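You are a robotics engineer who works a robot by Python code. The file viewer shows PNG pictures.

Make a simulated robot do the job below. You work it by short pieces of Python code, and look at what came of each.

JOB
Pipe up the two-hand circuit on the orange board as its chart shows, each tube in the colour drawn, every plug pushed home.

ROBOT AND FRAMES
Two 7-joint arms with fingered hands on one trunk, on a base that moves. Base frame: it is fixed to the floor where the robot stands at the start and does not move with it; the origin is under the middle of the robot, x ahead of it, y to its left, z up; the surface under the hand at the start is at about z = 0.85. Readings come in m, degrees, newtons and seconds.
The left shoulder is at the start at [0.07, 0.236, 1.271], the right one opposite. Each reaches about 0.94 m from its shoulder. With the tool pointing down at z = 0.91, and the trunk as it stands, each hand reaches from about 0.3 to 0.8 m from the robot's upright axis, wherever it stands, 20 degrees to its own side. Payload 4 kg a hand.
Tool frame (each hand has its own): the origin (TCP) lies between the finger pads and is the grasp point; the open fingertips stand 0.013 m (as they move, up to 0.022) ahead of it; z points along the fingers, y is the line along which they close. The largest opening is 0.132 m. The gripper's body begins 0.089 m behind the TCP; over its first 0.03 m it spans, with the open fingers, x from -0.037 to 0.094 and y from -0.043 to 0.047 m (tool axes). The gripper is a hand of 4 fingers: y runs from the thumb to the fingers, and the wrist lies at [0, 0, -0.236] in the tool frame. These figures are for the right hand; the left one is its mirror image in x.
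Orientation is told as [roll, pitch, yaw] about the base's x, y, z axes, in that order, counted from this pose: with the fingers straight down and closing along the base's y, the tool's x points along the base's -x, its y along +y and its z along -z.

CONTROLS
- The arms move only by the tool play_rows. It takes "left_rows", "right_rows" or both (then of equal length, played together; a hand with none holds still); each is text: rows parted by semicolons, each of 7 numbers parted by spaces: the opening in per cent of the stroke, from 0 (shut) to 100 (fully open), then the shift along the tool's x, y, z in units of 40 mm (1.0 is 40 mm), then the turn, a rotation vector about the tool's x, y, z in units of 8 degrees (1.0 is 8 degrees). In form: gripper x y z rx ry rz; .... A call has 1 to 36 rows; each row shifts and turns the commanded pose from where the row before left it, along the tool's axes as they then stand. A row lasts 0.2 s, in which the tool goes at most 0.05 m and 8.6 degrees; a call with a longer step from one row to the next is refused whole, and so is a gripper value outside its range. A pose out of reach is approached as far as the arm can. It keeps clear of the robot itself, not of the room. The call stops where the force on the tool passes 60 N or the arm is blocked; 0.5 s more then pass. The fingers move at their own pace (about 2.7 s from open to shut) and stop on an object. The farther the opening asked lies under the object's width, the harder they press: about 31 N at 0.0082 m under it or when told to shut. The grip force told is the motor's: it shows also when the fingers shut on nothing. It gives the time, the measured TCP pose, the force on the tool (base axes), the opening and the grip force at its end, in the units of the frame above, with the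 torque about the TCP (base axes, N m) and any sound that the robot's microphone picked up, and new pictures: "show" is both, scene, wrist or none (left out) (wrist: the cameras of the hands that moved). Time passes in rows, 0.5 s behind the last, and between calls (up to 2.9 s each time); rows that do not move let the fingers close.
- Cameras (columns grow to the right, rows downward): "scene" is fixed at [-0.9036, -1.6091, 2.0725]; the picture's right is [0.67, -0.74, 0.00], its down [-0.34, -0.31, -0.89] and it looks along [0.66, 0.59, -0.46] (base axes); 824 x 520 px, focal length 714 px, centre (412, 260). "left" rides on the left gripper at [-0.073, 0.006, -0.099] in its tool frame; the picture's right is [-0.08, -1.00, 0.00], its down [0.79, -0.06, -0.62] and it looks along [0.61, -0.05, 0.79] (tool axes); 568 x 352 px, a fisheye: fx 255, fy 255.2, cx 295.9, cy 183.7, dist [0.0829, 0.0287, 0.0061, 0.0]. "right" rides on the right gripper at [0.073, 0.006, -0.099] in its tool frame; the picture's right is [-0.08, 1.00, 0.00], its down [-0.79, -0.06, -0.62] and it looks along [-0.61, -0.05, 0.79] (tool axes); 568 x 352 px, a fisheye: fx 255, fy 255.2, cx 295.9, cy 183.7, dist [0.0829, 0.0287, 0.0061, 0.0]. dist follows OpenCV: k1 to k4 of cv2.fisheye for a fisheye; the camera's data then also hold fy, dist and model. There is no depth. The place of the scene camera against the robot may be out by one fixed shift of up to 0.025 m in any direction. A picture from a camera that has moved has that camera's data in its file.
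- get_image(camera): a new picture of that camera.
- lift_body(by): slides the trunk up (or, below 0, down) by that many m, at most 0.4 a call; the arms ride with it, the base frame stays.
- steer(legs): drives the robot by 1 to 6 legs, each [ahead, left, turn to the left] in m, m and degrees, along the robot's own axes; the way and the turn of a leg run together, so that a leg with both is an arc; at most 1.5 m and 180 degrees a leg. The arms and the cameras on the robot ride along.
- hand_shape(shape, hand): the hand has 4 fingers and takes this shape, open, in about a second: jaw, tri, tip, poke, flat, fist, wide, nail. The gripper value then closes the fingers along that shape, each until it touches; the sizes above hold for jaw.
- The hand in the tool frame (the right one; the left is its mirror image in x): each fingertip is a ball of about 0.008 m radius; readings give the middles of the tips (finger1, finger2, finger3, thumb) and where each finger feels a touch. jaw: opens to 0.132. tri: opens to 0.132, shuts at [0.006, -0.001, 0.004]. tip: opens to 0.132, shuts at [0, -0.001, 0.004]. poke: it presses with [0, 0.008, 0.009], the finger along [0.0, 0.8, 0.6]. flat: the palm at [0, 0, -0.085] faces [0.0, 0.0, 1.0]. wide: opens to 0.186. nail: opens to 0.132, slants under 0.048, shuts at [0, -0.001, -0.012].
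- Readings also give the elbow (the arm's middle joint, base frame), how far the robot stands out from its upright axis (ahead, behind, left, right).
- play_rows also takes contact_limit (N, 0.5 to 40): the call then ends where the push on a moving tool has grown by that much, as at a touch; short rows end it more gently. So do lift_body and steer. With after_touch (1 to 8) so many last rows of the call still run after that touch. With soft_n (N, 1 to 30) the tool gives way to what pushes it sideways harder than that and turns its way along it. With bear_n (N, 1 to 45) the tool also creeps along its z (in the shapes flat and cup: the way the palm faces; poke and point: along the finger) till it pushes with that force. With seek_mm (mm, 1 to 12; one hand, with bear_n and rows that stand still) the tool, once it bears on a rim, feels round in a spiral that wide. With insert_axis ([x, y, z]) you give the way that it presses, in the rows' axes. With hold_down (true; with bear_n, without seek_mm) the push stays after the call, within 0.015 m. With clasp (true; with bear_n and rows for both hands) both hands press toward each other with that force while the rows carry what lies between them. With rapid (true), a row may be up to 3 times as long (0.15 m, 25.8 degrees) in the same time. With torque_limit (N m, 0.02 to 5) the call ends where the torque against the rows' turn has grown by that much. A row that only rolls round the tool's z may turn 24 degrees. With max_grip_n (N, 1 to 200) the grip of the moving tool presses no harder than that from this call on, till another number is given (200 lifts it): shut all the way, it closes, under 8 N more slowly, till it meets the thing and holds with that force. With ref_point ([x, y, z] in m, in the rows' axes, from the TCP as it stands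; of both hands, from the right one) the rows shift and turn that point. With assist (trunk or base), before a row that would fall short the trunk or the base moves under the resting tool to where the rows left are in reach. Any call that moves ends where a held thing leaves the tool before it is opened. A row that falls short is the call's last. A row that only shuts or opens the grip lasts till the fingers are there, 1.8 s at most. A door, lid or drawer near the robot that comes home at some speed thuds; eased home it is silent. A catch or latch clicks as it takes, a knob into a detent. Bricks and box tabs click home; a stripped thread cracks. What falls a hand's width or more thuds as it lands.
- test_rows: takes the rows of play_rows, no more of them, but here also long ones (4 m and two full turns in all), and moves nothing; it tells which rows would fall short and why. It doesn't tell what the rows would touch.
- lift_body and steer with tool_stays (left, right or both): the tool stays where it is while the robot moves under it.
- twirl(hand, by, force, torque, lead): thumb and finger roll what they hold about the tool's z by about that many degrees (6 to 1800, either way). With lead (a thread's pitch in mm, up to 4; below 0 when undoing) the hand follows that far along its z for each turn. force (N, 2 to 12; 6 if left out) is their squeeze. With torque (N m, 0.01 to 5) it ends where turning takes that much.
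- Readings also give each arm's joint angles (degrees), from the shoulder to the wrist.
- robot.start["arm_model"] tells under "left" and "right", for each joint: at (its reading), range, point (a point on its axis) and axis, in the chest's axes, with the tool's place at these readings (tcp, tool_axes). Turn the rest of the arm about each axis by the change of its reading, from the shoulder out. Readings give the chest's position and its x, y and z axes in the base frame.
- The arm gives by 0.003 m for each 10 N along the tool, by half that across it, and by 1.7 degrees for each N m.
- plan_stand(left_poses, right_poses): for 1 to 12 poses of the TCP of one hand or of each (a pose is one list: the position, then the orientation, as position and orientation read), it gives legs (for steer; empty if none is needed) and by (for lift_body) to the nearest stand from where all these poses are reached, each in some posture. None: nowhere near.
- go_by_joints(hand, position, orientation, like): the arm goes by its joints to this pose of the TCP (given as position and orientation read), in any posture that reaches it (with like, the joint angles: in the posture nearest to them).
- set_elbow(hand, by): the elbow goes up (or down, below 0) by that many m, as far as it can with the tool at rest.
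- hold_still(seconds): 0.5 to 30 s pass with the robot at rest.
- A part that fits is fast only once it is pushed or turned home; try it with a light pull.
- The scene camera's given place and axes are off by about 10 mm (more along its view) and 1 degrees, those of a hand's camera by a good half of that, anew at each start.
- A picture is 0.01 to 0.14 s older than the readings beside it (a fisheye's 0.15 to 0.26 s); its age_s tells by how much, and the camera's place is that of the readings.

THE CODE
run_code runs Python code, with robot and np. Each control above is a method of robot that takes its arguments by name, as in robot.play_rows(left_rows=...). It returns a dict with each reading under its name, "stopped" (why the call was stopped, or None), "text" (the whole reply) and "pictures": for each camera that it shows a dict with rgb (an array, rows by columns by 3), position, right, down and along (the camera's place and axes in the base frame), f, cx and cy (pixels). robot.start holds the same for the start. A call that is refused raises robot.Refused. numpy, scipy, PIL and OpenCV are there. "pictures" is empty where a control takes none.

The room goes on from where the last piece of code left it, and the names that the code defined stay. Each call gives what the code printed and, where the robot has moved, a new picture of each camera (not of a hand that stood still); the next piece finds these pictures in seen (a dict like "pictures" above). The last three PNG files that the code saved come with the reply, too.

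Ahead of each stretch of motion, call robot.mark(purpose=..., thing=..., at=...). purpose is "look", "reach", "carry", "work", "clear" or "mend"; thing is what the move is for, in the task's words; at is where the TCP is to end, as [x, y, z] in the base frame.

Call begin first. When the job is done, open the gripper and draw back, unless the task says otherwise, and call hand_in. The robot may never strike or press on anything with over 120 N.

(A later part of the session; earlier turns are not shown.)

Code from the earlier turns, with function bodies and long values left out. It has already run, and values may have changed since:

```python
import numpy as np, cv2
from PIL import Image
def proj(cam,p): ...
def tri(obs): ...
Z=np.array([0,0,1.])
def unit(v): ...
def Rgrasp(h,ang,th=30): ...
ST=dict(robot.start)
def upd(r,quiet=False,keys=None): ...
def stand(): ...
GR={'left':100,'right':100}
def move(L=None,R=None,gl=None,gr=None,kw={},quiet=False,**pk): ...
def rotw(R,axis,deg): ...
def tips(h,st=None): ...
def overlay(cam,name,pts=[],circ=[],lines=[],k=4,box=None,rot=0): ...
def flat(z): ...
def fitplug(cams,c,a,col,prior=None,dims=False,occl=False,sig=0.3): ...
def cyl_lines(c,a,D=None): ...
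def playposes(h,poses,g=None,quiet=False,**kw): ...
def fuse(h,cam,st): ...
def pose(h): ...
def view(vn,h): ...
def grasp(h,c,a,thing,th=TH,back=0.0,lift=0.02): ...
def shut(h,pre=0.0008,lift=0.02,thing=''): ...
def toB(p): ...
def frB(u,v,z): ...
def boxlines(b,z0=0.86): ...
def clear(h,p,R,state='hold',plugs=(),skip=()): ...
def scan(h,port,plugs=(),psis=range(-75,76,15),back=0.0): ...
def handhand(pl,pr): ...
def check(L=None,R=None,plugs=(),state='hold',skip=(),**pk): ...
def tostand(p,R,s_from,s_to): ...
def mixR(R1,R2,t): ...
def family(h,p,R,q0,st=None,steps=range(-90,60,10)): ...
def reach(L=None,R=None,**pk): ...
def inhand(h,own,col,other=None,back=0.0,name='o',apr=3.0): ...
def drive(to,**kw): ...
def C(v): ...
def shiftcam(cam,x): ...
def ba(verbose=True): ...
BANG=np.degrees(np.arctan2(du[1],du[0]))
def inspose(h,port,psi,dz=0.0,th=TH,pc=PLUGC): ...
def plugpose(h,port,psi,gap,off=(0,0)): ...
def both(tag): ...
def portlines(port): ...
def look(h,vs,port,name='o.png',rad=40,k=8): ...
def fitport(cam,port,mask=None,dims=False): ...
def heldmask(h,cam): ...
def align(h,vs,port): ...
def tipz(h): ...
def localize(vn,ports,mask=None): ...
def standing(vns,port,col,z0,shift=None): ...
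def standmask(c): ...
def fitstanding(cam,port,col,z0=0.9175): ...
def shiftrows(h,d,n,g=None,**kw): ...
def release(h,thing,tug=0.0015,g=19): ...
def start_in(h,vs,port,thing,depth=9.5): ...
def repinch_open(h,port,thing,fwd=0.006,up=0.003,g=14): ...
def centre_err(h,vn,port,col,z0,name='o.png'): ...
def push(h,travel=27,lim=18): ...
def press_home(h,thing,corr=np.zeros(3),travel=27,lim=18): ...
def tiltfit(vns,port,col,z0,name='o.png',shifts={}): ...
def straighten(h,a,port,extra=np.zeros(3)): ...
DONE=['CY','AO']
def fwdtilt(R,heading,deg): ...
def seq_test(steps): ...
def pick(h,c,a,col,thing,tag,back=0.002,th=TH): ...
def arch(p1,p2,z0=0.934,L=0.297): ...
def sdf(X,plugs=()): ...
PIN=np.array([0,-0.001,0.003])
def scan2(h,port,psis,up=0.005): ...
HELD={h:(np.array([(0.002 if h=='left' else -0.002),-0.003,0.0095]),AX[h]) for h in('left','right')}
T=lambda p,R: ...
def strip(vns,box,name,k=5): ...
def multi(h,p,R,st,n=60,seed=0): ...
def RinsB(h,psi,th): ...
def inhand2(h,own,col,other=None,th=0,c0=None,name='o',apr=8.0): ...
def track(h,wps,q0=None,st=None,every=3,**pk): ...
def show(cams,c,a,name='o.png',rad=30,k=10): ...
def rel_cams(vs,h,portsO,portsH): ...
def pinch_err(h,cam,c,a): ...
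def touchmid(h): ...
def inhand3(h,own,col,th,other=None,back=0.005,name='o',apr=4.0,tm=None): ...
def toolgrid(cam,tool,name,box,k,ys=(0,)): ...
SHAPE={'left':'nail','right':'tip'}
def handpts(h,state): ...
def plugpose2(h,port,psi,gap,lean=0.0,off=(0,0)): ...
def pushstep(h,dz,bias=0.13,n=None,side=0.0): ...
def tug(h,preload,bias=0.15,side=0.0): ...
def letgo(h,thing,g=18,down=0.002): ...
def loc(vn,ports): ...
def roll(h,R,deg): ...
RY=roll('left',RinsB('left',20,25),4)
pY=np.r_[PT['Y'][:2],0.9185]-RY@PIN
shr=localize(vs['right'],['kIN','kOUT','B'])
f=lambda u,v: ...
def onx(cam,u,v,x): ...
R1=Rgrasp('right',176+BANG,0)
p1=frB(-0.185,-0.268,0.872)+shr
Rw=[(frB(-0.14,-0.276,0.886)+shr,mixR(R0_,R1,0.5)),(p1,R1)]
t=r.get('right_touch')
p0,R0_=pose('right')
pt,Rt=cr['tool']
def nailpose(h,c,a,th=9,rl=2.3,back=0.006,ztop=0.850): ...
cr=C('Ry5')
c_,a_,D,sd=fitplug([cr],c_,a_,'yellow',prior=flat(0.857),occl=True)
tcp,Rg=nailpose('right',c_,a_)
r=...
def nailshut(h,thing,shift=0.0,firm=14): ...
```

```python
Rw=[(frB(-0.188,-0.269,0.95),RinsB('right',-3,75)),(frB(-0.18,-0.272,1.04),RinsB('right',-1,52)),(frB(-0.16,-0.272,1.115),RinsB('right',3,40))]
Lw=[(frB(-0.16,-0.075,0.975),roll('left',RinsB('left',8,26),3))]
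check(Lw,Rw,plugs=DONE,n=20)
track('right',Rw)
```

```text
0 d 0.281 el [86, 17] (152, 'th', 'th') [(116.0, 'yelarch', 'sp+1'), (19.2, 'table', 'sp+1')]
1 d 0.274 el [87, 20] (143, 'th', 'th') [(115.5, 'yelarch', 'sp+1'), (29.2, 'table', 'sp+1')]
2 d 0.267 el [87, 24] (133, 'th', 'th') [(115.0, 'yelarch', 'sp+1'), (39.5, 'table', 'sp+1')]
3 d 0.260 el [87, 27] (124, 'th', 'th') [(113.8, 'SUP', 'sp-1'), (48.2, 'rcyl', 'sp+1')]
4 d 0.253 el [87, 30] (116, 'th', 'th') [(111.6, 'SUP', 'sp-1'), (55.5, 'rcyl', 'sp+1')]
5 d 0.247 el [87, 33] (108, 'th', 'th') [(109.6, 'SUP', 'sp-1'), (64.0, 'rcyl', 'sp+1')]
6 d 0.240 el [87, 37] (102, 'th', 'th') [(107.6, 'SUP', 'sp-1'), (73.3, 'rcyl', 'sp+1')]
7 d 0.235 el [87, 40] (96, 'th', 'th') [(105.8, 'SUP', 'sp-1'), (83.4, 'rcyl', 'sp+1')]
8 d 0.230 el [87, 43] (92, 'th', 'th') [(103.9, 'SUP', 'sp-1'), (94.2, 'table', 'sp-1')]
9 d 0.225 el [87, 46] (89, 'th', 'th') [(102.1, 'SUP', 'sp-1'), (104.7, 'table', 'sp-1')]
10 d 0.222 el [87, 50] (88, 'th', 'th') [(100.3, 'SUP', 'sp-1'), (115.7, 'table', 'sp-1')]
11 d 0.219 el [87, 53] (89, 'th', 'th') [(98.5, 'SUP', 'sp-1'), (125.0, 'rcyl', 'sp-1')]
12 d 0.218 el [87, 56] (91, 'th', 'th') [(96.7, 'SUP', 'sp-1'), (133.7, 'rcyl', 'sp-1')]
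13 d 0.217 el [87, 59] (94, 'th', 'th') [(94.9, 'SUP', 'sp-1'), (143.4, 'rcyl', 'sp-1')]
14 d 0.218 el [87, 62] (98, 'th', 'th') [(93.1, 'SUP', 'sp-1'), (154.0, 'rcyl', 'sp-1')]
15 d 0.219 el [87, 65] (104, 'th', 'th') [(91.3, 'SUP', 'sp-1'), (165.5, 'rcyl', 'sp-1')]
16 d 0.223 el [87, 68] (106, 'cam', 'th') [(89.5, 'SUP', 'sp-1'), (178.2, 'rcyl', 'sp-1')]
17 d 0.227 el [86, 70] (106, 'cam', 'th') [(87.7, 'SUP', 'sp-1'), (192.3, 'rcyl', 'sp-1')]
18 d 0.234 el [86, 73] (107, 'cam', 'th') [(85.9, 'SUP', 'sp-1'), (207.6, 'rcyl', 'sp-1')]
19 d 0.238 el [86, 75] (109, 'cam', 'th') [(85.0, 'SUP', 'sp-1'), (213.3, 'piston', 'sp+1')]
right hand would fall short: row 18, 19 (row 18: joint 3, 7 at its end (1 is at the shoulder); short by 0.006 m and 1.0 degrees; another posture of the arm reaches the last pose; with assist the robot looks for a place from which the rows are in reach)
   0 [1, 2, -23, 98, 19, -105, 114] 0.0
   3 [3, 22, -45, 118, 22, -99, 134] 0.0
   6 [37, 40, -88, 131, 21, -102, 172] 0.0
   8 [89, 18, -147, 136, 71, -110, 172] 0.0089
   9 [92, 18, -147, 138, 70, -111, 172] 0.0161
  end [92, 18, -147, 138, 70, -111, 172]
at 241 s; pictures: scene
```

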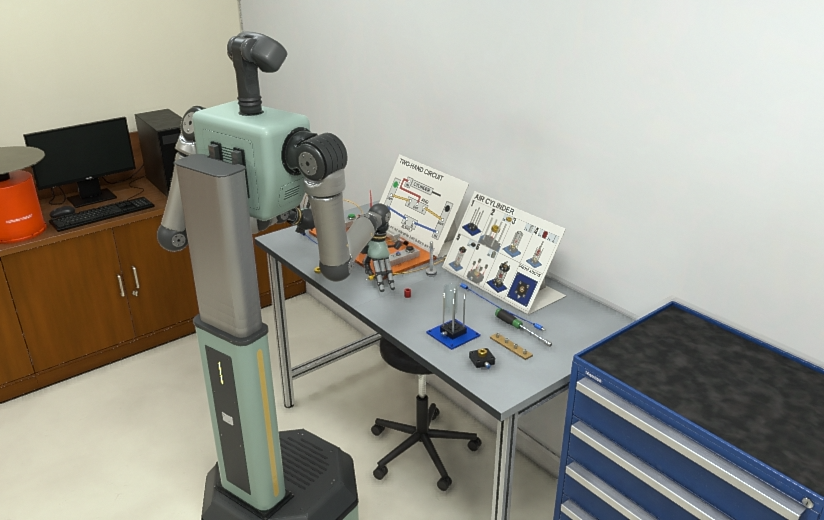

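```python
for W in ([(-0.18,-0.269,0.95,-2,75),(-0.135,-0.272,1.04,5,52),(-0.075,-0.275,1.115,15,38),(-0.085,-0.17,1.18,42,35)],
          [(-0.18,-0.269,0.95,0,72),(-0.13,-0.275,1.04,12,48),(-0.07,-0.285,1.115,25,35),(-0.08,-0.17,1.18,50,32)]):
    Rw=[(frB(*w[:3]),RinsB('right',*w[3:])) for w in W]
    print(reach(None,Rw));track('right',Rw,every=2)
```

```text
right hand would fall short: row 13 (row 13: the arm would meet the robot's body; short by 0.026 m and 4.0 degrees; another posture of the arm reaches the last pose; with assist the robot looks for a place from which the rows are in reach)
   0 [2, 2, -23, 98, 19, -105, 114] 0.0
   2 [0, 14, -36, 112, 21, -100, 125] 0.0
   4 [8, 29, -53, 123, 21, -97, 141] 0.0
   6 [26, 41, -71, 129, 18, -94, 157] 0.0
   8 [34, 49, -74, 133, 19, -85, 153] 0.0
   10 [1, 30, -30, 136, 7, -75, 118] 0.0
   12 [-6, -15, -6, 134, -23, -78, 89] 0.0034
   13 [-4, -15, -8, 133, -25, -78, 91] 0.0085
  end [-4, -15, -8, 133, -25, -78, 91]
every row is in reach
   0 [2, 2, -23, 98, 19, -105, 113] 0.0
   2 [-1, 13, -35, 111, 21, -99, 123] 0.0
   4 [6, 28, -52, 121, 22, -94, 137] 0.0
   6 [20, 41, -68, 128, 21, -89, 149] 0.0
   8 [36, 51, -82, 133, 22, -80, 154] 0.0
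   10 [13, 54, -46, 135, 0, -64, 150] 0.0
   12 [17, 49, -32, 135, -38, -54, 169] 0.0
   14 [23, 37, -31, 130, -52, -50, 168] 0.0
  end [23, 37, -31, 130, -52, -50, 168]
at 241 s; pictures: scene
```

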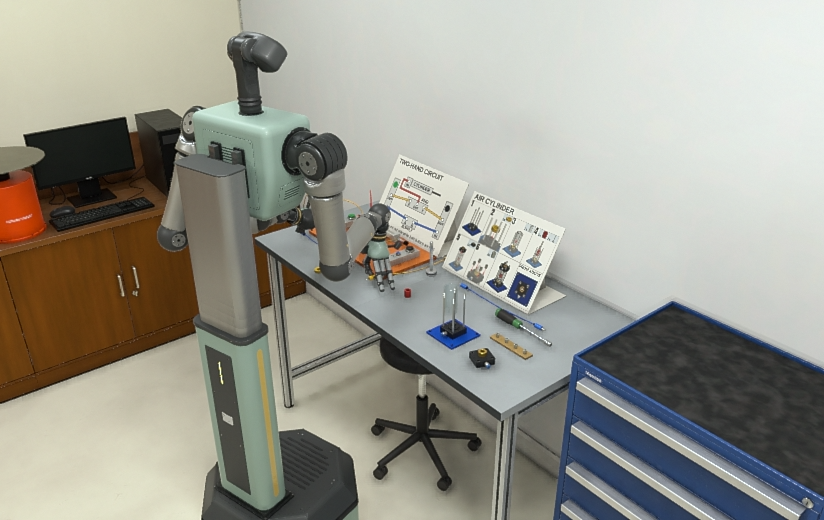

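```python
for W in ([(-0.175,-0.269,0.95,0,70),(-0.12,-0.277,1.04,12,46),(-0.06,-0.29,1.115,28,33),(-0.05,-0.17,1.18,50,30)],
          [(-0.17,-0.269,0.95,0,66),(-0.11,-0.277,1.04,14,42),(-0.05,-0.29,1.115,30,30),(-0.04,-0.17,1.18,48,28)]):
    Rw=[(frB(*w[:3]),RinsB('right',*w[3:])) for w in W]
    print(reach(None,Rw));track('right',Rw,every=2)
check(Lw,Rw[:3],plugs=DONE,n=20)
```

```text
every row is in reach
   0 [2, 2, -23, 97, 19, -104, 113] 0.0
   2 [0, 12, -34, 110, 21, -99, 122] 0.0
   4 [6, 27, -52, 119, 23, -94, 137] 0.0
   6 [20, 40, -68, 126, 23, -89, 148] 0.0
   8 [44, 50, -93, 131, 24, -82, 160] 0.0
   10 [28, 59, -66, 134, 8, -65, 155] 0.0
   12 [29, 63, -55, 133, -13, -50, 166] 0.0
   14 [35, 52, -49, 128, -31, -44, 169] 0.0
  end [35, 47, -47, 127, -35, -44, 168]
every row is in reach
   0 [2, 2, -23, 97, 19, -104, 113] 0.0
   2 [-1, 12, -34, 108, 21, -98, 122] 0.0
   4 [6, 26, -52, 117, 25, -93, 137] 0.0
   6 [21, 39, -73, 124, 27, -88, 150] 0.0
   8 [48, 47, -102, 128, 31, -82, 161] 0.0
   10 [58, 56, -109, 131, 32, -68, 157] 0.0
   12 [58, 66, -98, 132, 15, -51, 161] 0.0
   14 [61, 64, -89, 130, -5, -44, 172] 0.0
   16 [52, 53, -71, 126, -19, -43, 171] 0.0
  end [52, 53, -71, 126, -19, -43, 171]
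0 d 0.281 el [86, 18] (152, 'th', 'th') [(116.0, 'yelarch', 'sp+1'), (18.7, 'table', 'sp+1')]
1 d 0.274 el [87, 22] (143, 'th', 'th') [(115.5, 'yelarch', 'sp+1'), (27.7, 'table', 'sp+1')]
2 d 0.267 el [87, 26] (135, 'th', 'th') [(115.0, 'yelarch', 'sp+1'), (36.1, 'table', 'sp-1')]
3 d 0.260 el [87, 30] (126, 'th', 'th') [(113.8, 'SUP', 'sp-1'), (43.0, 'rcyl', 'sp+1')]
4 d 0.253 el [87, 35] (118, 'th', 'th') [(111.6, 'SUP', 'sp-1'), (49.5, 'rcyl', 'sp+1')]
5 d 0.247 el [87, 39] (111, 'th', 'th') [(109.6, 'SUP', 'sp-1'), (57.6, 'rcyl', 'sp+1')]
6 d 0.241 el [87, 43] (104, 'th', 'th') [(107.6, 'SUP', 'sp-1'), (67.1, 'rcyl', 'sp+1')]
7 d 0.235 el [87, 47] (99, 'th', 'th') [(105.8, 'SUP', 'sp-1'), (77.0, 'table', 'sp-1')]
8 d 0.230 el [87, 51] (95, 'th', 'th') [(103.9, 'SUP', 'sp-1'), (82.1, 'rcyl', 'sp-1')]
9 d 0.225 el [87, 55] (93, 'th', 'th') [(102.1, 'SUP', 'sp-1'), (86.1, 'rcyl', 'sp-1')]
10 d 0.222 el [87, 58] (94, 'th', 'th') [(100.3, 'SUP', 'sp-1'), (92.5, 'rcyl', 'sp-1')]
11 d 0.221 el [87, 62] (97, 'th', 'th') [(98.5, 'SUP', 'sp-1'), (101.8, 'rcyl', 'sp-1')]
12 d 0.222 el [87, 66] (103, 'th', 'th') [(96.7, 'SUP', 'sp-1'), (113.9, 'rcyl', 'sp-1')]
13 d 0.225 el [87, 70] (110, 'th', 'th') [(94.9, 'SUP', 'sp-1'), (117.5, 'piston', 'sp+1')]
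14 d 0.229 el [87, 73] (119, 'th', 'th') [(93.1, 'SUP', 'sp-1'), (115.1, 'piston', 'sp+1')]
15 d 0.235 el [87, 76] (131, 'th', 'th') [(91.3, 'SUP', 'sp-1'), (114.4, 'piston', 'sp+1')]
16 d 0.243 el [87, 78] (144, 'th', 'th') [(89.5, 'SUP', 'sp-1'), (110.0, 'piston', 'sp-1')]
17 d 0.254 el [86, 81] (160, 'th', 'th') [(87.7, 'SUP', 'sp-1'), (107.5, 'piston', 'sp-1')]
18 d 0.266 el [86, 83] (170, 'cam', 'th') [(85.9, 'SUP', 'sp-1'), (110.4, 'piston', 'sp-1')]
19 d 0.273 el [86, 85] (176, 'cam', 'th') [(85.0, 'SUP', 'sp-1'), (113.9, 'piston', 'sp-1')]
every row is in reach
at 241 s; pictures: scene
```

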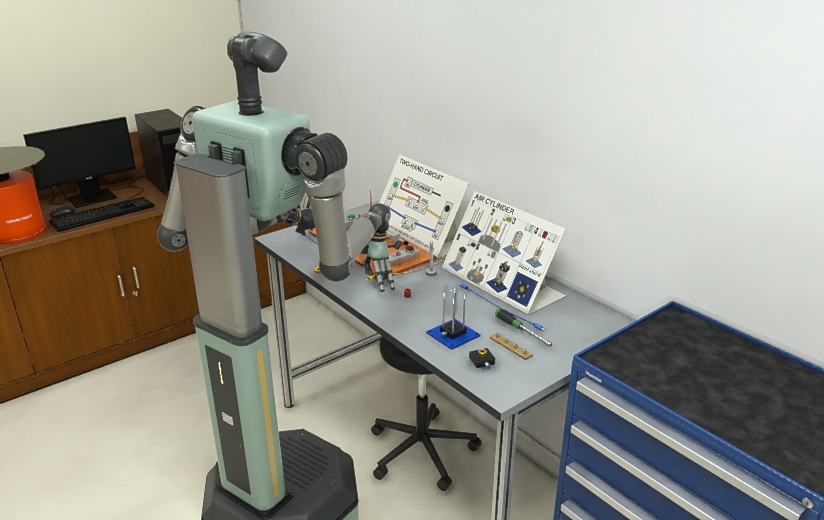

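```python
W=[(-0.175,-0.269,0.95,0,70),(-0.125,-0.274,1.04,10,46),(-0.065,-0.282,1.112,25,33)]
Rw=[(frB(*w[:3]),RinsB('right',*w[3:])) for w in W]
Lw=[(frB(-0.14,-0.09,0.975),roll('left',RinsB('left',8,26),3))]
print(reach(Lw,Rw))
robot.mark(purpose='carry',thing='second yellow tube, lifted so that its other plug hangs',at=Rw[-1][0].tolist())
r=move(Lw,Rw,gl=24,gr=0,n=22)
vs=both('y8')
Image.fromarray(C(vs['left'])['rgb']).resize((1420,880),Image.LANCZOS).save('l.png')
Image.fromarray(C(vs['right'])['rgb']).resize((1420,880),Image.LANCZOS).save('r.png')
```

```text
every row is in reach
t 246.5 stopped None
  left [0.6533, 0.1249, 0.974] [7.1, -64.0, -7.2] F [0.6, -0.4, 0.4] T [0.03, 0.01, 0.0] w 0.0321 g 0.0 q [-22, -5, -28, 108, 24, -21, 72]
  right [0.6945, -0.0786, 1.113] [-0.1, 56.8, -163.9] F [0.6, -0.2, -0.2] T [0.03, -0.01, -0.01] w 0.0081 g 14.6 q [62, 61, -106, 135, 23, -65, 160]
   {'right_touch': [None, [-0.0002, 0.0046, -0.011], None, [-0.0003, -0.009, -0.0107]], "left joints allow a turn about the tool's z of": [280.0, -10.0], "right joints allow a turn about the tool's z of": [20.0, -360.0]}
   err left [ 1.7  1.2 -1. ] mm 0.3 deg
   err right [-0.8 -0.9  1. ] mm 0.3 deg
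at 247 s; pictures: scene, right, left, l.png, r.png
```

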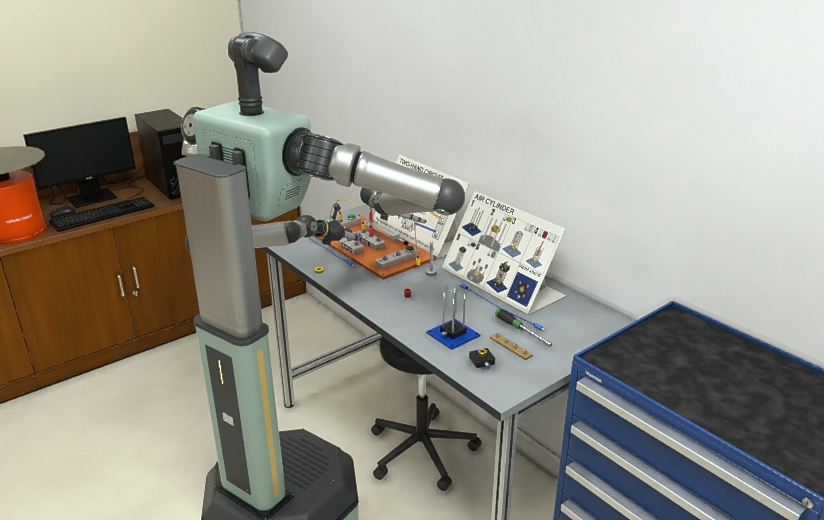

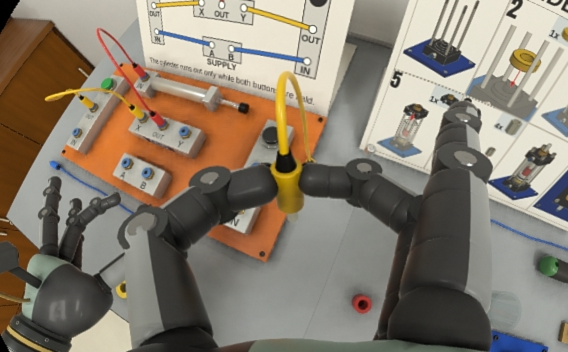

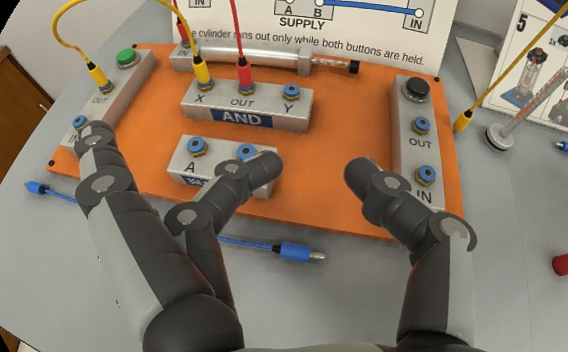

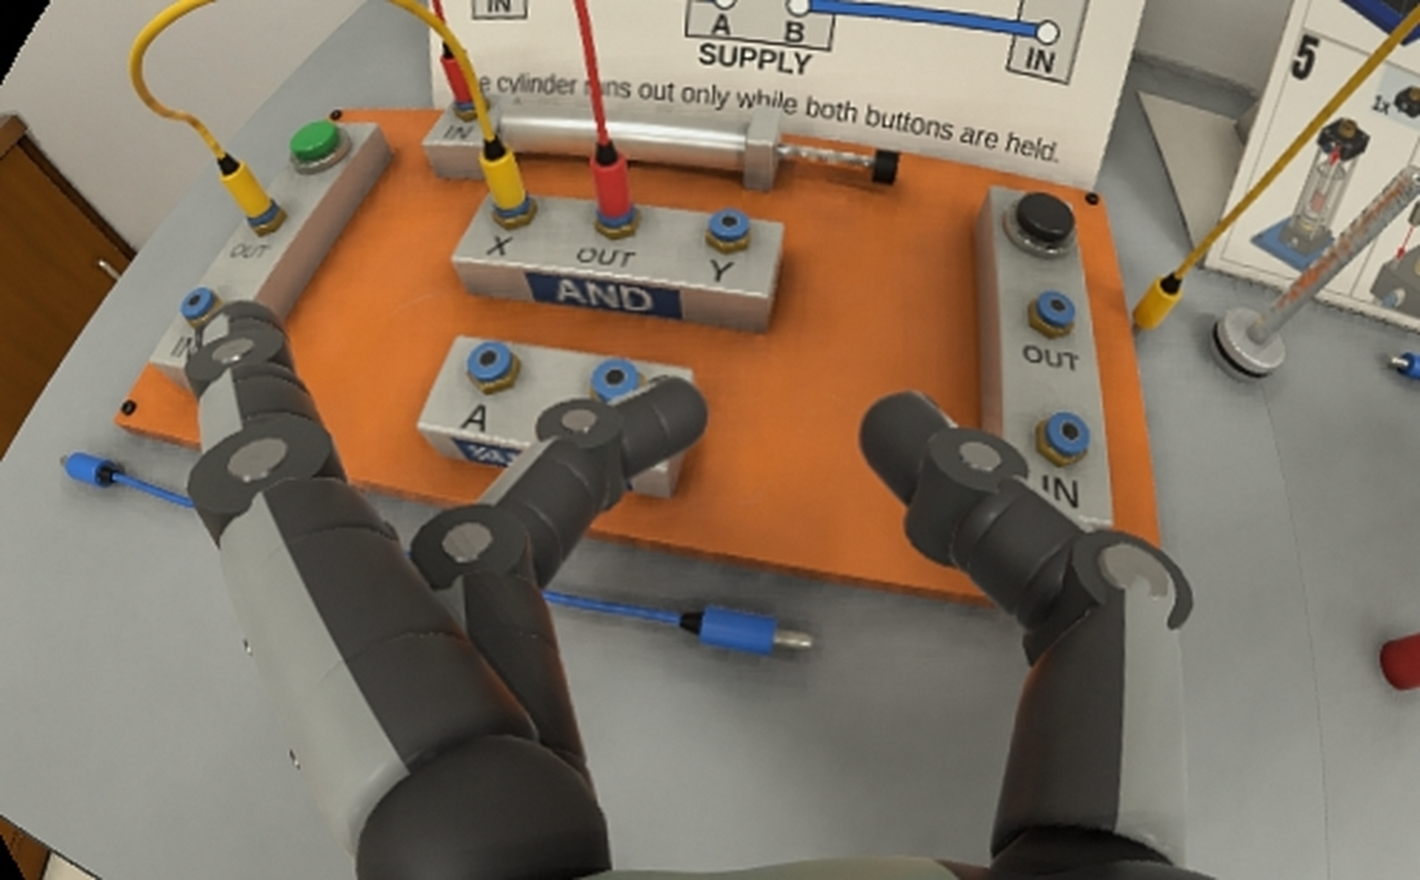

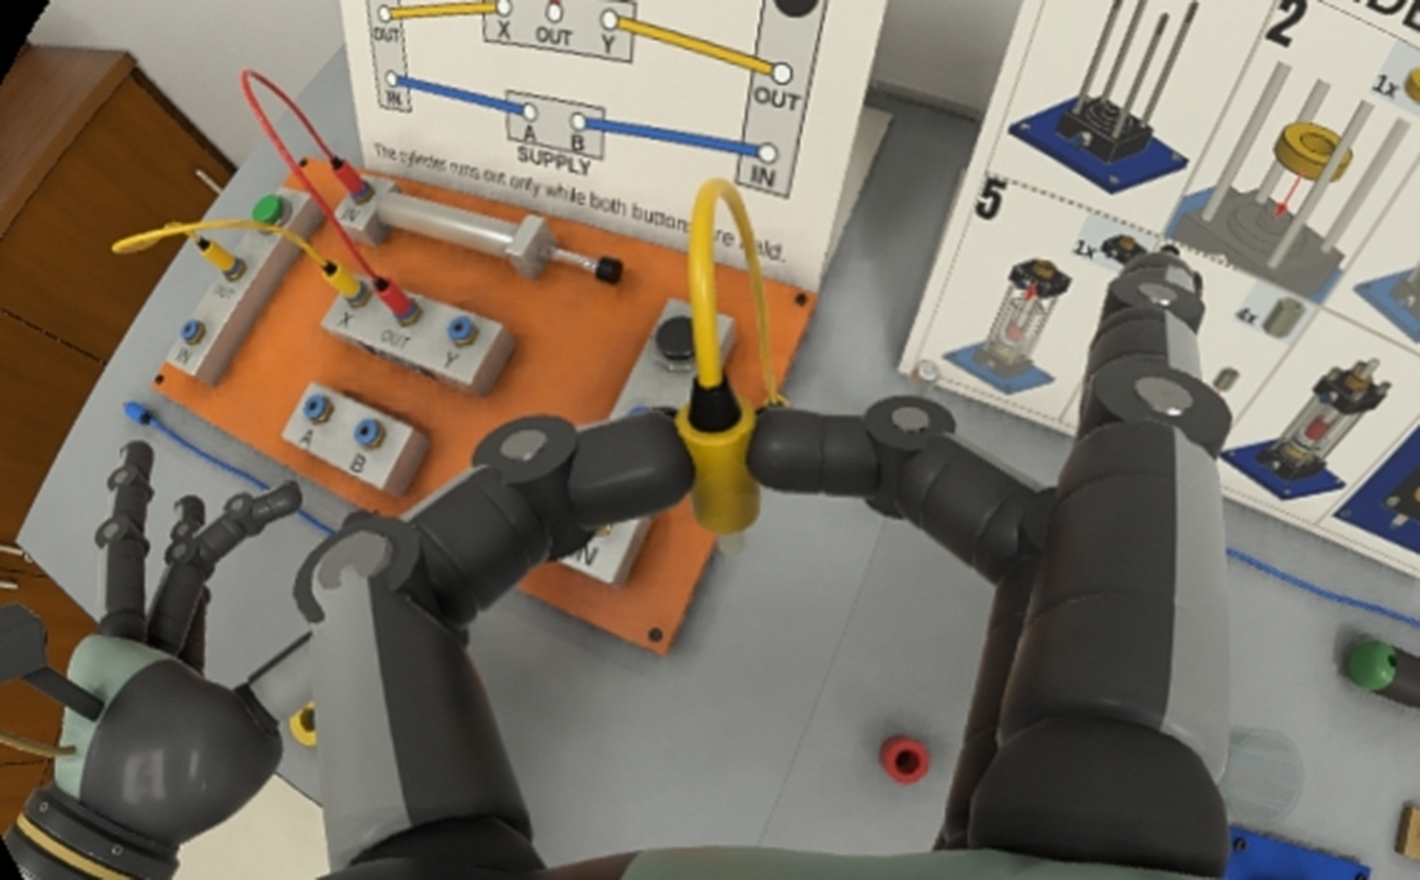

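```python
W=[(-0.062,-0.28,1.165,29,32),(-0.06,-0.235,1.182,40,31),(-0.06,-0.175,1.178,50,31)]
Rw=[(frB(*w[:3]),RinsB('right',*w[3:])) for w in W]
print(reach(None,Rw));track('right',Rw,every=2)
check(None,Rw,plugs=DONE)
```

```text
every row is in reach
   0 [60, 63, -97, 136, 7, -64, 171] 0.0
   2 [16, 49, -28, 137, -39, -57, 172] 0.0
   4 [20, 39, -27, 130, -48, -49, 165] 0.0
  end [21, 35, -26, 128, -50, -48, 162]
0 d 0.256 el [86, 82] (146, 'cam', 'th') [(138.3, 'piston', 'sp-1')]
1 d 0.275 el [86, 82] (160, 'cam', 'th') [(162.3, 'piston', 'sp-1')]
2 d 0.271 el [86, 83] (157, 'cam', 'th') [(169.7, 'piston', 'sp-1')]
3 d 0.256 el [86, 84] (142, 'cam', 'th') [(173.9, 'piston', 'sp-1')]
4 d 0.239 el [86, 84] (125, 'cam', 'th') [(181.0, 'piston', 'sp-1')]
5 d 0.230 el [86, 84] (115, 'cam', 'th') [(186.7, 'piston', 'sp-1')]
every row is in reach
at 247 s; pictures: scene
```

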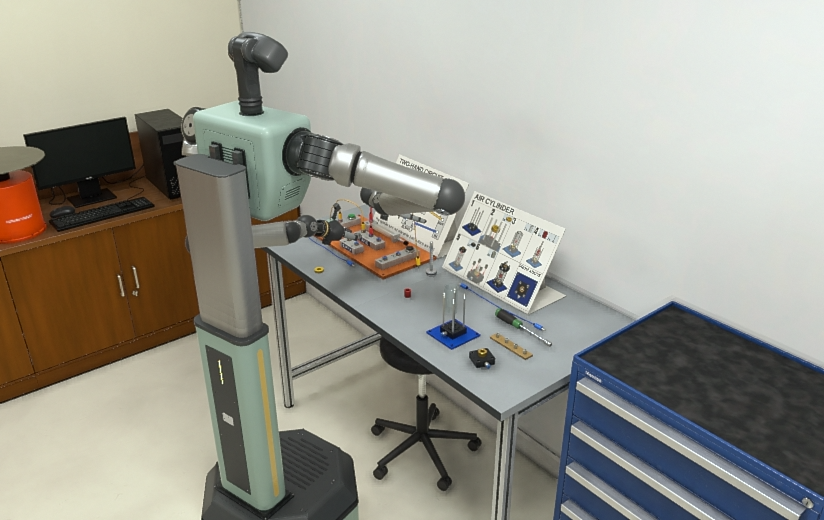

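```python
for psi,pit,u_,v_ in [(30,30,-0.06,-0.16),(35,22,-0.05,-0.16),(45,22,-0.05,-0.17),(30,22,-0.04,-0.15),(25,28,-0.04,-0.15)]:
    W=[(-0.058,-0.275,1.16,25+(psi-25)*.25,33+(pit-33)*.5),((u_-0.058)/2,-0.225,1.176,25+(psi-25)*.6,pit),(u_,v_,1.174,psi,pit)]
    Rw=[(frB(*w[:3]),RinsB('right',*w[3:])) for w in W]
    print(psi,pit,reach(None,Rw));track('right',Rw,every=2)
```

```text
30 30 every row is in reach
   0 [59, 63, -97, 136, 9, -65, 169] 0.0
   2 [33, 54, -57, 136, -14, -69, 169] 0.0
   4 [35, 41, -62, 131, 1, -73, 152] 0.0
  end [36, 38, -64, 129, 5, -74, 147]
35 22 every row is in reach
   0 [60, 62, -101, 136, 20, -63, 160] 0.0
   2 [57, 58, -99, 135, 35, -60, 144] 0.0
   4 [55, 48, -94, 129, 31, -61, 144] 0.0
  end [54, 46, -91, 127, 28, -60, 145]
45 22 every row is in reach
   0 [61, 63, -101, 136, 18, -62, 162] 0.0
   2 [59, 60, -97, 134, 24, -52, 152] 0.0
   4 [59, 54, -92, 128, 10, -46, 159] 0.0
  end [59, 54, -92, 128, 10, -46, 159]
30 22 every row is in reach
   0 [60, 62, -102, 136, 22, -64, 159] 0.0
   2 [57, 54, -101, 134, 45, -63, 137] 0.0
   4 [55, 42, -95, 126, 43, -66, 135] 0.0
  end [54, 40, -93, 124, 41, -66, 135]
25 28 every row is in reach
   0 [59, 62, -98, 136, 13, -65, 166] 0.0
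   2 [53, 55, -83, 135, 8, -71, 164] 0.0
   4 [52, 41, -83, 126, 19, -76, 152] 0.0
  end [52, 37, -84, 124, 23, -77, 148]
at 247 s; pictures: scene
```

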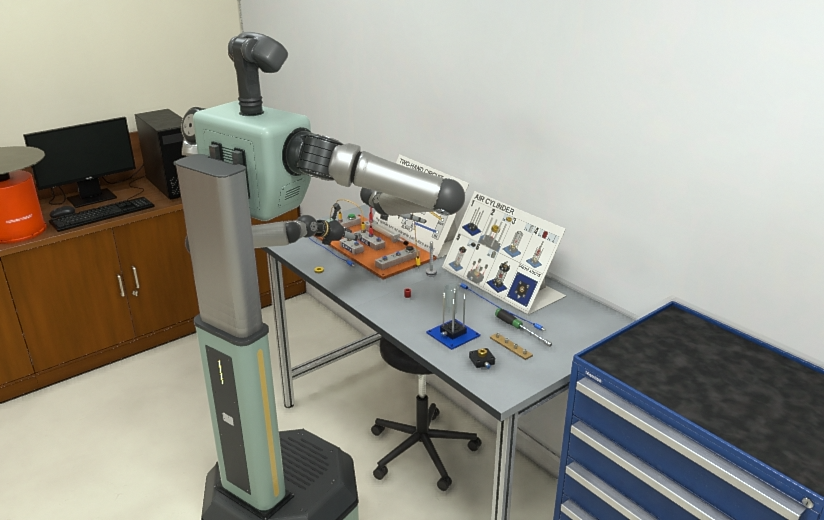

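```python
W=[(-0.06,-0.276,1.16,28,28),(-0.064,-0.225,1.176,35,24),(-0.07,-0.165,1.172,42,24)]
Rw=[(frB(*w[:3]),RinsB('right',*w[3:])) for w in W]
print(reach(None,Rw))
robot.mark(purpose='carry',thing='second yellow tube, its hanging plug to the left hand',at=Rw[-1][0].tolist())
r=move(None,Rw,gr=0,n=14)
def settle(h,box,n=14):
    prev=None;ds=[]
    for i in range(n):
        g=robot.get_image(camera=h)['pictures'][h]['rgb'][box[1]:box[3],box[0]:box[2]].astype(float);g=g/g.mean()
        if prev is not None:
            ds.append(int((np.abs(cv2.GaussianBlur(g-prev,(3,3),0)).max(-1)>0.16).sum()))
            if len(ds)>=2 and max(ds[-2:])<3:break
        prev=g
    print('settle',ds)
settle('left',(200,0,420,220))
vs=both('y9')
Image.fromarray(C(vs['left'])['rgb']).resize((1420,880),Image.LANCZOS).save('l.png')
Image.fromarray(C(vs['right'])['rgb']).resize((1420,880),Image.LANCZOS).save('r.png')
```

```text
every row is in reach
t 249.9 stopped None
  right [0.7099, 0.039, 1.1715] [-0.4, 66.1, -147.3] F [-0.4, 0.6, 0.1] T [0.0, 0.02, 0.04] w 0.0081 g 14.7 q [67, 51, -102, 131, 16, -55, 160]
   {'right_touch': [None, [-0.0002, 0.0045, -0.0113], None, [0.0003, -0.0087, -0.0107]], "right joints allow a turn about the tool's z of": [20.0, -350.0]}
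   err right [ 1.   0.4 -0.5] mm 0.2 deg
settle [2394, 2907, 2270, 2456, 2733, 2155, 2823, 2206, 2469, 1653, 1003, 721, 0]
at 258 s; pictures: scene, right, l.png, r.png
```

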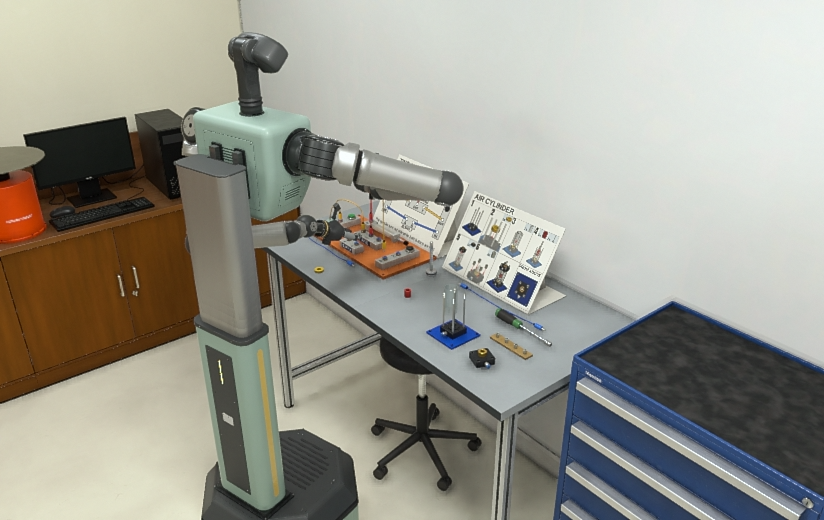

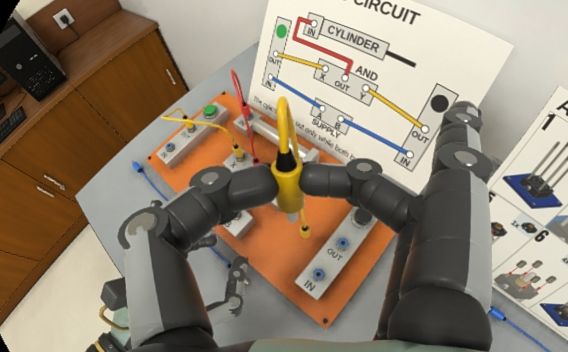

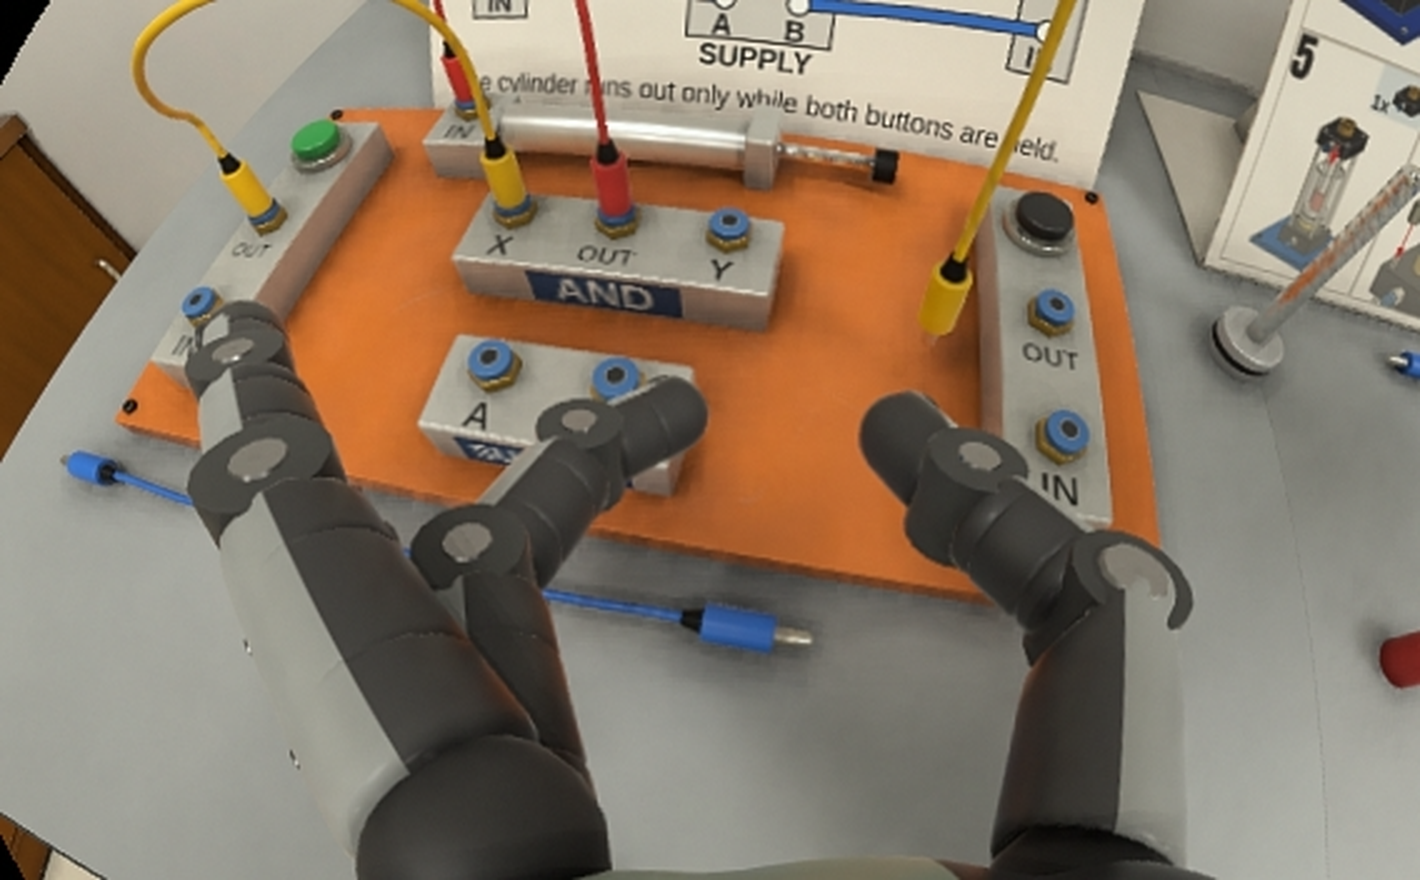

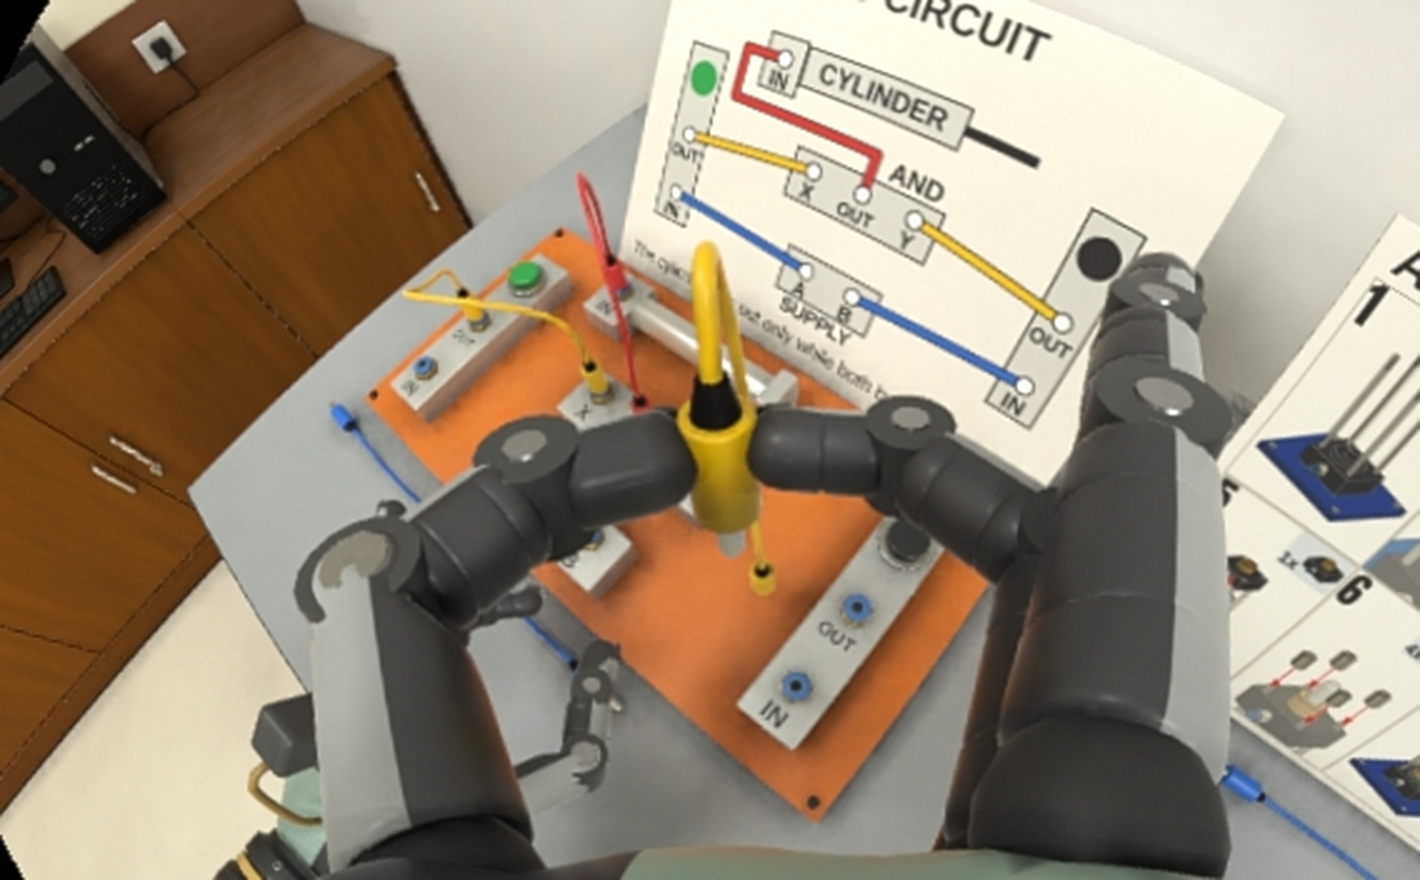

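```python
f=lambda u,v:(u/2.5-0.3,v/2.5-0.3)
cl,cr=rel_cams(vs,'left',['kIN','kOUT','gIN'],['kIN','kOUT','Y'])
p,e=tri([(cl,*f(953,275)),(cr,*f(763,574))]);print(toB(p),e)
ch,ah,D,sd=fitplug([cl,cr],p-0.014*Z,-Z,'yellow',prior=lambda c,a:a[:2]/0.05,occl=True);print(toB(ch),ah,sd)
show([cl,cr],ch,ah)
for psi in (0,10,20):
    R=roll('left',RinsB('left',psi,25),4);p=ch+0.0055*Z-R@PIN
    print(psi,clear('left',p,R,'open',DONE)[:2],clear('left',p,R,'hold',DONE)[:2],reach([(p,R)]))
```

```text
port shifts {'kIN': [0.3, 0.3], 'kOUT': [0.7, 0.6], 'gIN': [0.4, 0.4]}
port shifts {'kIN': [-0.2, -2.5], 'kOUT': [0.5, -2.5], 'Y': [0.6, -2.1]}
[-0.038  -0.1399  0.9273] [[0.8, 0.8], [-0.2, -0.6]]
[-0.0379 -0.1392  0.9159] [-0.0684 -0.0225 -0.9974] [0.1167 0.0627 0.1657 0.2167 0.131 ]
0 [(13.2, 'B', 'sp-1'), (17.8, 'SUP', 'sp-1')] [(16.1, 'AND', 'sp-1'), (18.1, 'SUP', 'sp-1')] every row is in reach
10 [(7.9, 'B', 'sp-1'), (16.7, 'SUP', 'sp-1')] [(13.5, 'SUP', 'sp-1'), (20.8, 'kIN', 'th')] every row is in reach
20 [(14.1, 'B', 'sp-1'), (17.0, 'SUP', 'sp-1')] [(16.3, 'SUP', 'sp-1'), (22.1, 'B', 'sp-1')] every row is in reach
at 258 s; pictures: scene, o.png
```

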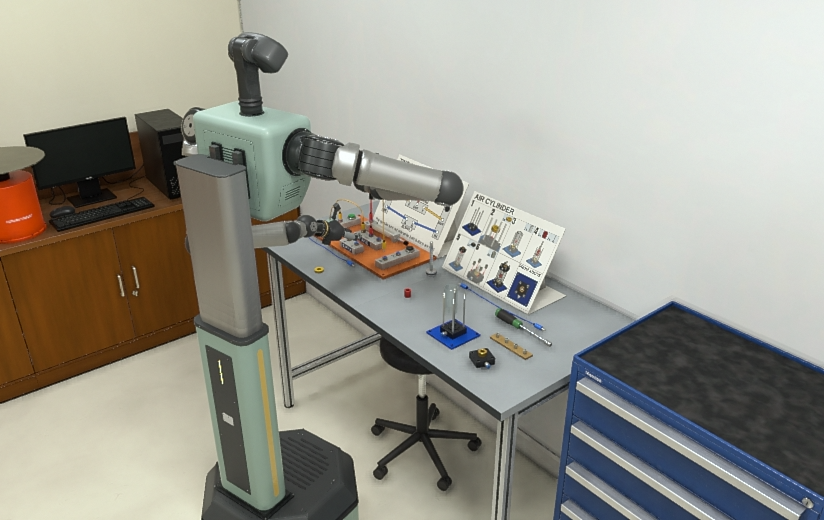

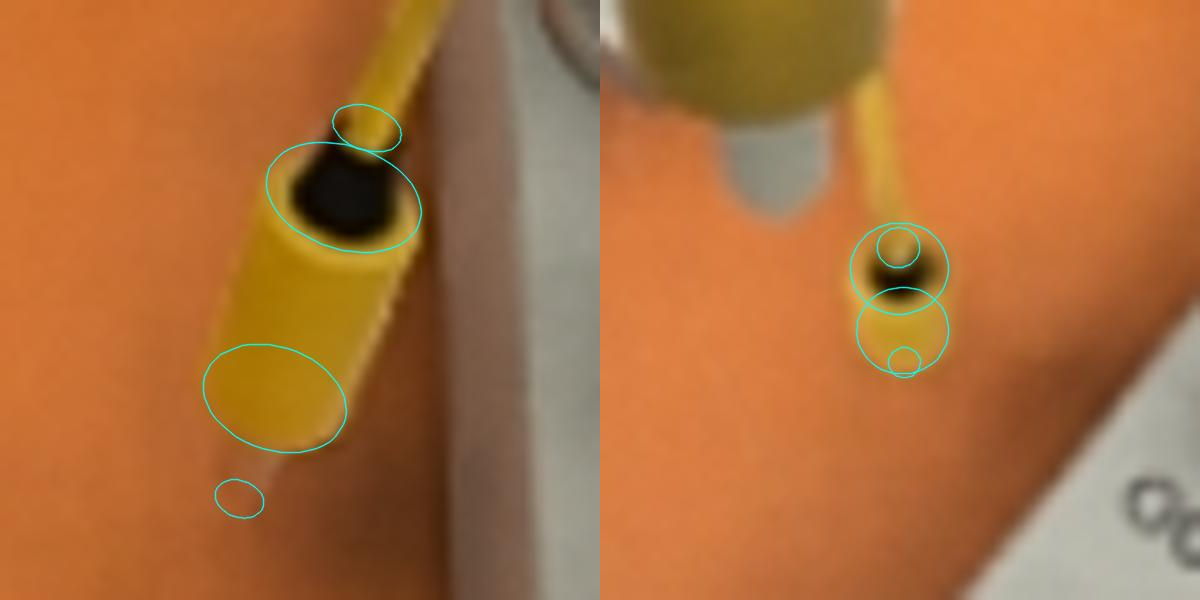

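```python
R=roll('left',RinsB('left',3,29),4.5);p=ch+0.005*Z-R@PIN;fw=unit(np.r_[R[:2,2],0])
Lw=[(p-0.045*fw+0.022*Z,R),(p,R)]
print(clear('left',p,R,'open',DONE)[:2]);check(Lw,None,plugs=DONE,state='open',n=8)
track('left',Lw+[(pY+0.024*Z,RY),(pY,RY)],every=1)
print(ST['left_elbow'],stand())
```

```text
[(11.9, 'B', 'sp-1'), (18.7, 'SUP', 'sp-1')]
0 d 0.217 el [86, 88] (91, 'cam', 'th') [(80.0, 'SUP', 'sp-1')]
1 d 0.217 el [85, 88] (86, 'cam', 'th') [(68.2, 'SUP', 'sp-1')]
2 d 0.219 el [85, 88] (86, 'cam', 'th') [(56.7, 'SUP', 'sp-1')]
3 d 0.224 el [84, 88] (88, 'cam', 'th') [(44.7, 'kIN', 'th')]
4 d 0.230 el [83, 88] (91, 'cam', 'th') [(33.2, 'B', 'sp-1')]
5 d 0.238 el [83, 88] (96, 'cam', 'th') [(21.2, 'B', 'sp-1')]
6 d 0.248 el [83, 88] (103, 'cam', 'th') [(12.6, 'B', 'sp-1')]
7 d 0.253 el [83, 88] (107, 'cam', 'th') [(11.9, 'B', 'sp-1')]
every row is in reach
   0 [-19, -4, -31, 105, 27, -22, 73] 0.0
   1 [-15, -5, -34, 100, 29, -23, 73] 0.0
   2 [-10, -5, -36, 95, 29, -24, 76] 0.0
   3 [-4, -5, -36, 87, 28, -23, 80] 0.0
   4 [0, -6, -37, 81, 29, -22, 83] 0.0
   5 [4, -6, -36, 79, 34, -22, 86] 0.0
   6 [6, -5, -36, 77, 37, -22, 88] 0.0
   7 [8, -6, -37, 74, 42, -21, 90] 0.0
   8 [9, -5, -38, 70, 41, -19, 94] 0.0
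  end [9, -5, -38, 70, 41, -19, 94]
[0.0937, 0.2095, 1.1137] (0.1519, 0.022, 6.8, 1.4415)
at 258 s; pictures: scene
```

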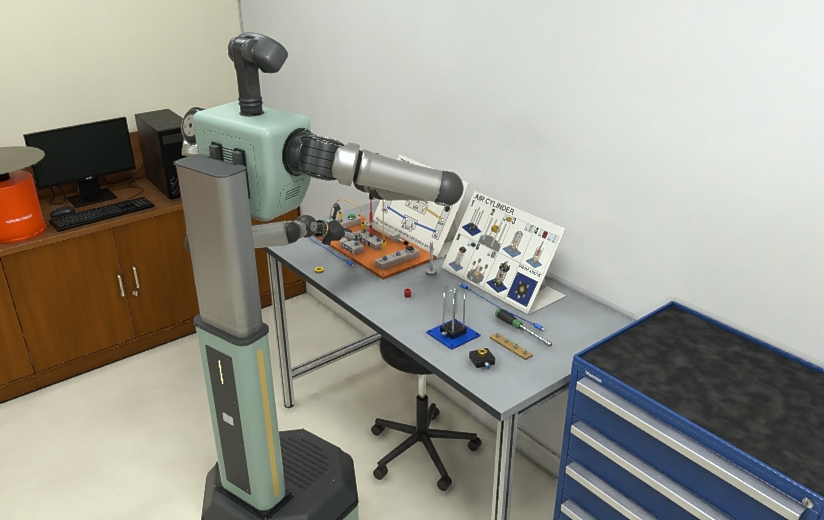

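```python
robot.mark(purpose='reach',thing='hanging plug of the second yellow tube',at=p.tolist())
r=move(Lw,None,gl=22,n=8)
vs=both('y10');vs=both('y10')
cl,cr=rel_cams(vs,'left',['kIN','kOUT','gIN'],['kOUT','Y'])
ch2,ah2,D,sd=fitplug([cl,cr],ch,ah,'yellow',prior=lambda c,a:(a-ah)[:2]/0.03,occl=True)
print(toB(ch2),ah2);e,fw,ft=pinch_err('left',cl,ch2,ah2)
c3,a3,D,sd=fitplug([cl],ch2,ah2,'yellow',prior=lambda c,a:np.r_[(a-ah)[:2]/0.03,(c[2]-ch[2]+0.001)/0.001],occl=True);pinch_err('left',cl,c3,a3)
def show2(cams,c,a,ft,name='o.png'):
    tiles=[]
    for cm in cams:
        u,v=proj(cm,c).round().astype(int);u=int(np.clip(u,60,508));v=int(np.clip(v,45,307));overlay(cm,'tmp.jpg',[],[(t,0.008) for t in ft[[1,3]]],cyl_lines(c,a),box=(u-60,v-45,u+60,v+45),k=6);tiles.append(np.array(Image.open('tmp.jpg')))
    Image.fromarray(np.hstack(tiles)).save(name)
show2([cl,cr],ch2,ah2,ft)
```

```text
t 260.3 stopped None
  left [0.7396, 0.0605, 0.9217] [9.1, -60.5, -14.1] F [0.8, 0.5, 0.8] T [-0.04, 0.0, -0.02] w 0.03 g 0.0 q [-3, -7, -33, 85, 25, -22, 79]
   {'right_touch': [None, [0.0003, 0.0057, -0.0108], None, [-0.0001, -0.0079, -0.0111]], "left joints allow a turn about the tool's z of": [360.0, 0.0]}
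   err left [-2.5  0.3 -0.8] mm 0.2 deg
port shifts {'kIN': [-3.0, -2.5], 'kOUT': [0.3, 0.5], 'gIN': [-0.1, 0.2]}
port shifts {'kOUT': [-0.3, -1.6], 'Y': [-0.2, -1.5]}
[-0.039  -0.1384  0.916 ] [-0.0355 -0.0198 -0.9992]
plug-mid fwd,side,z [ 0.4  0.2 -4.4] tilt [2.  5.8]
plug-mid fwd,side,z [ 0.5  0.2 -4.7] tilt [2.  5.7]
at 261 s; pictures: scene, left, o.png
```

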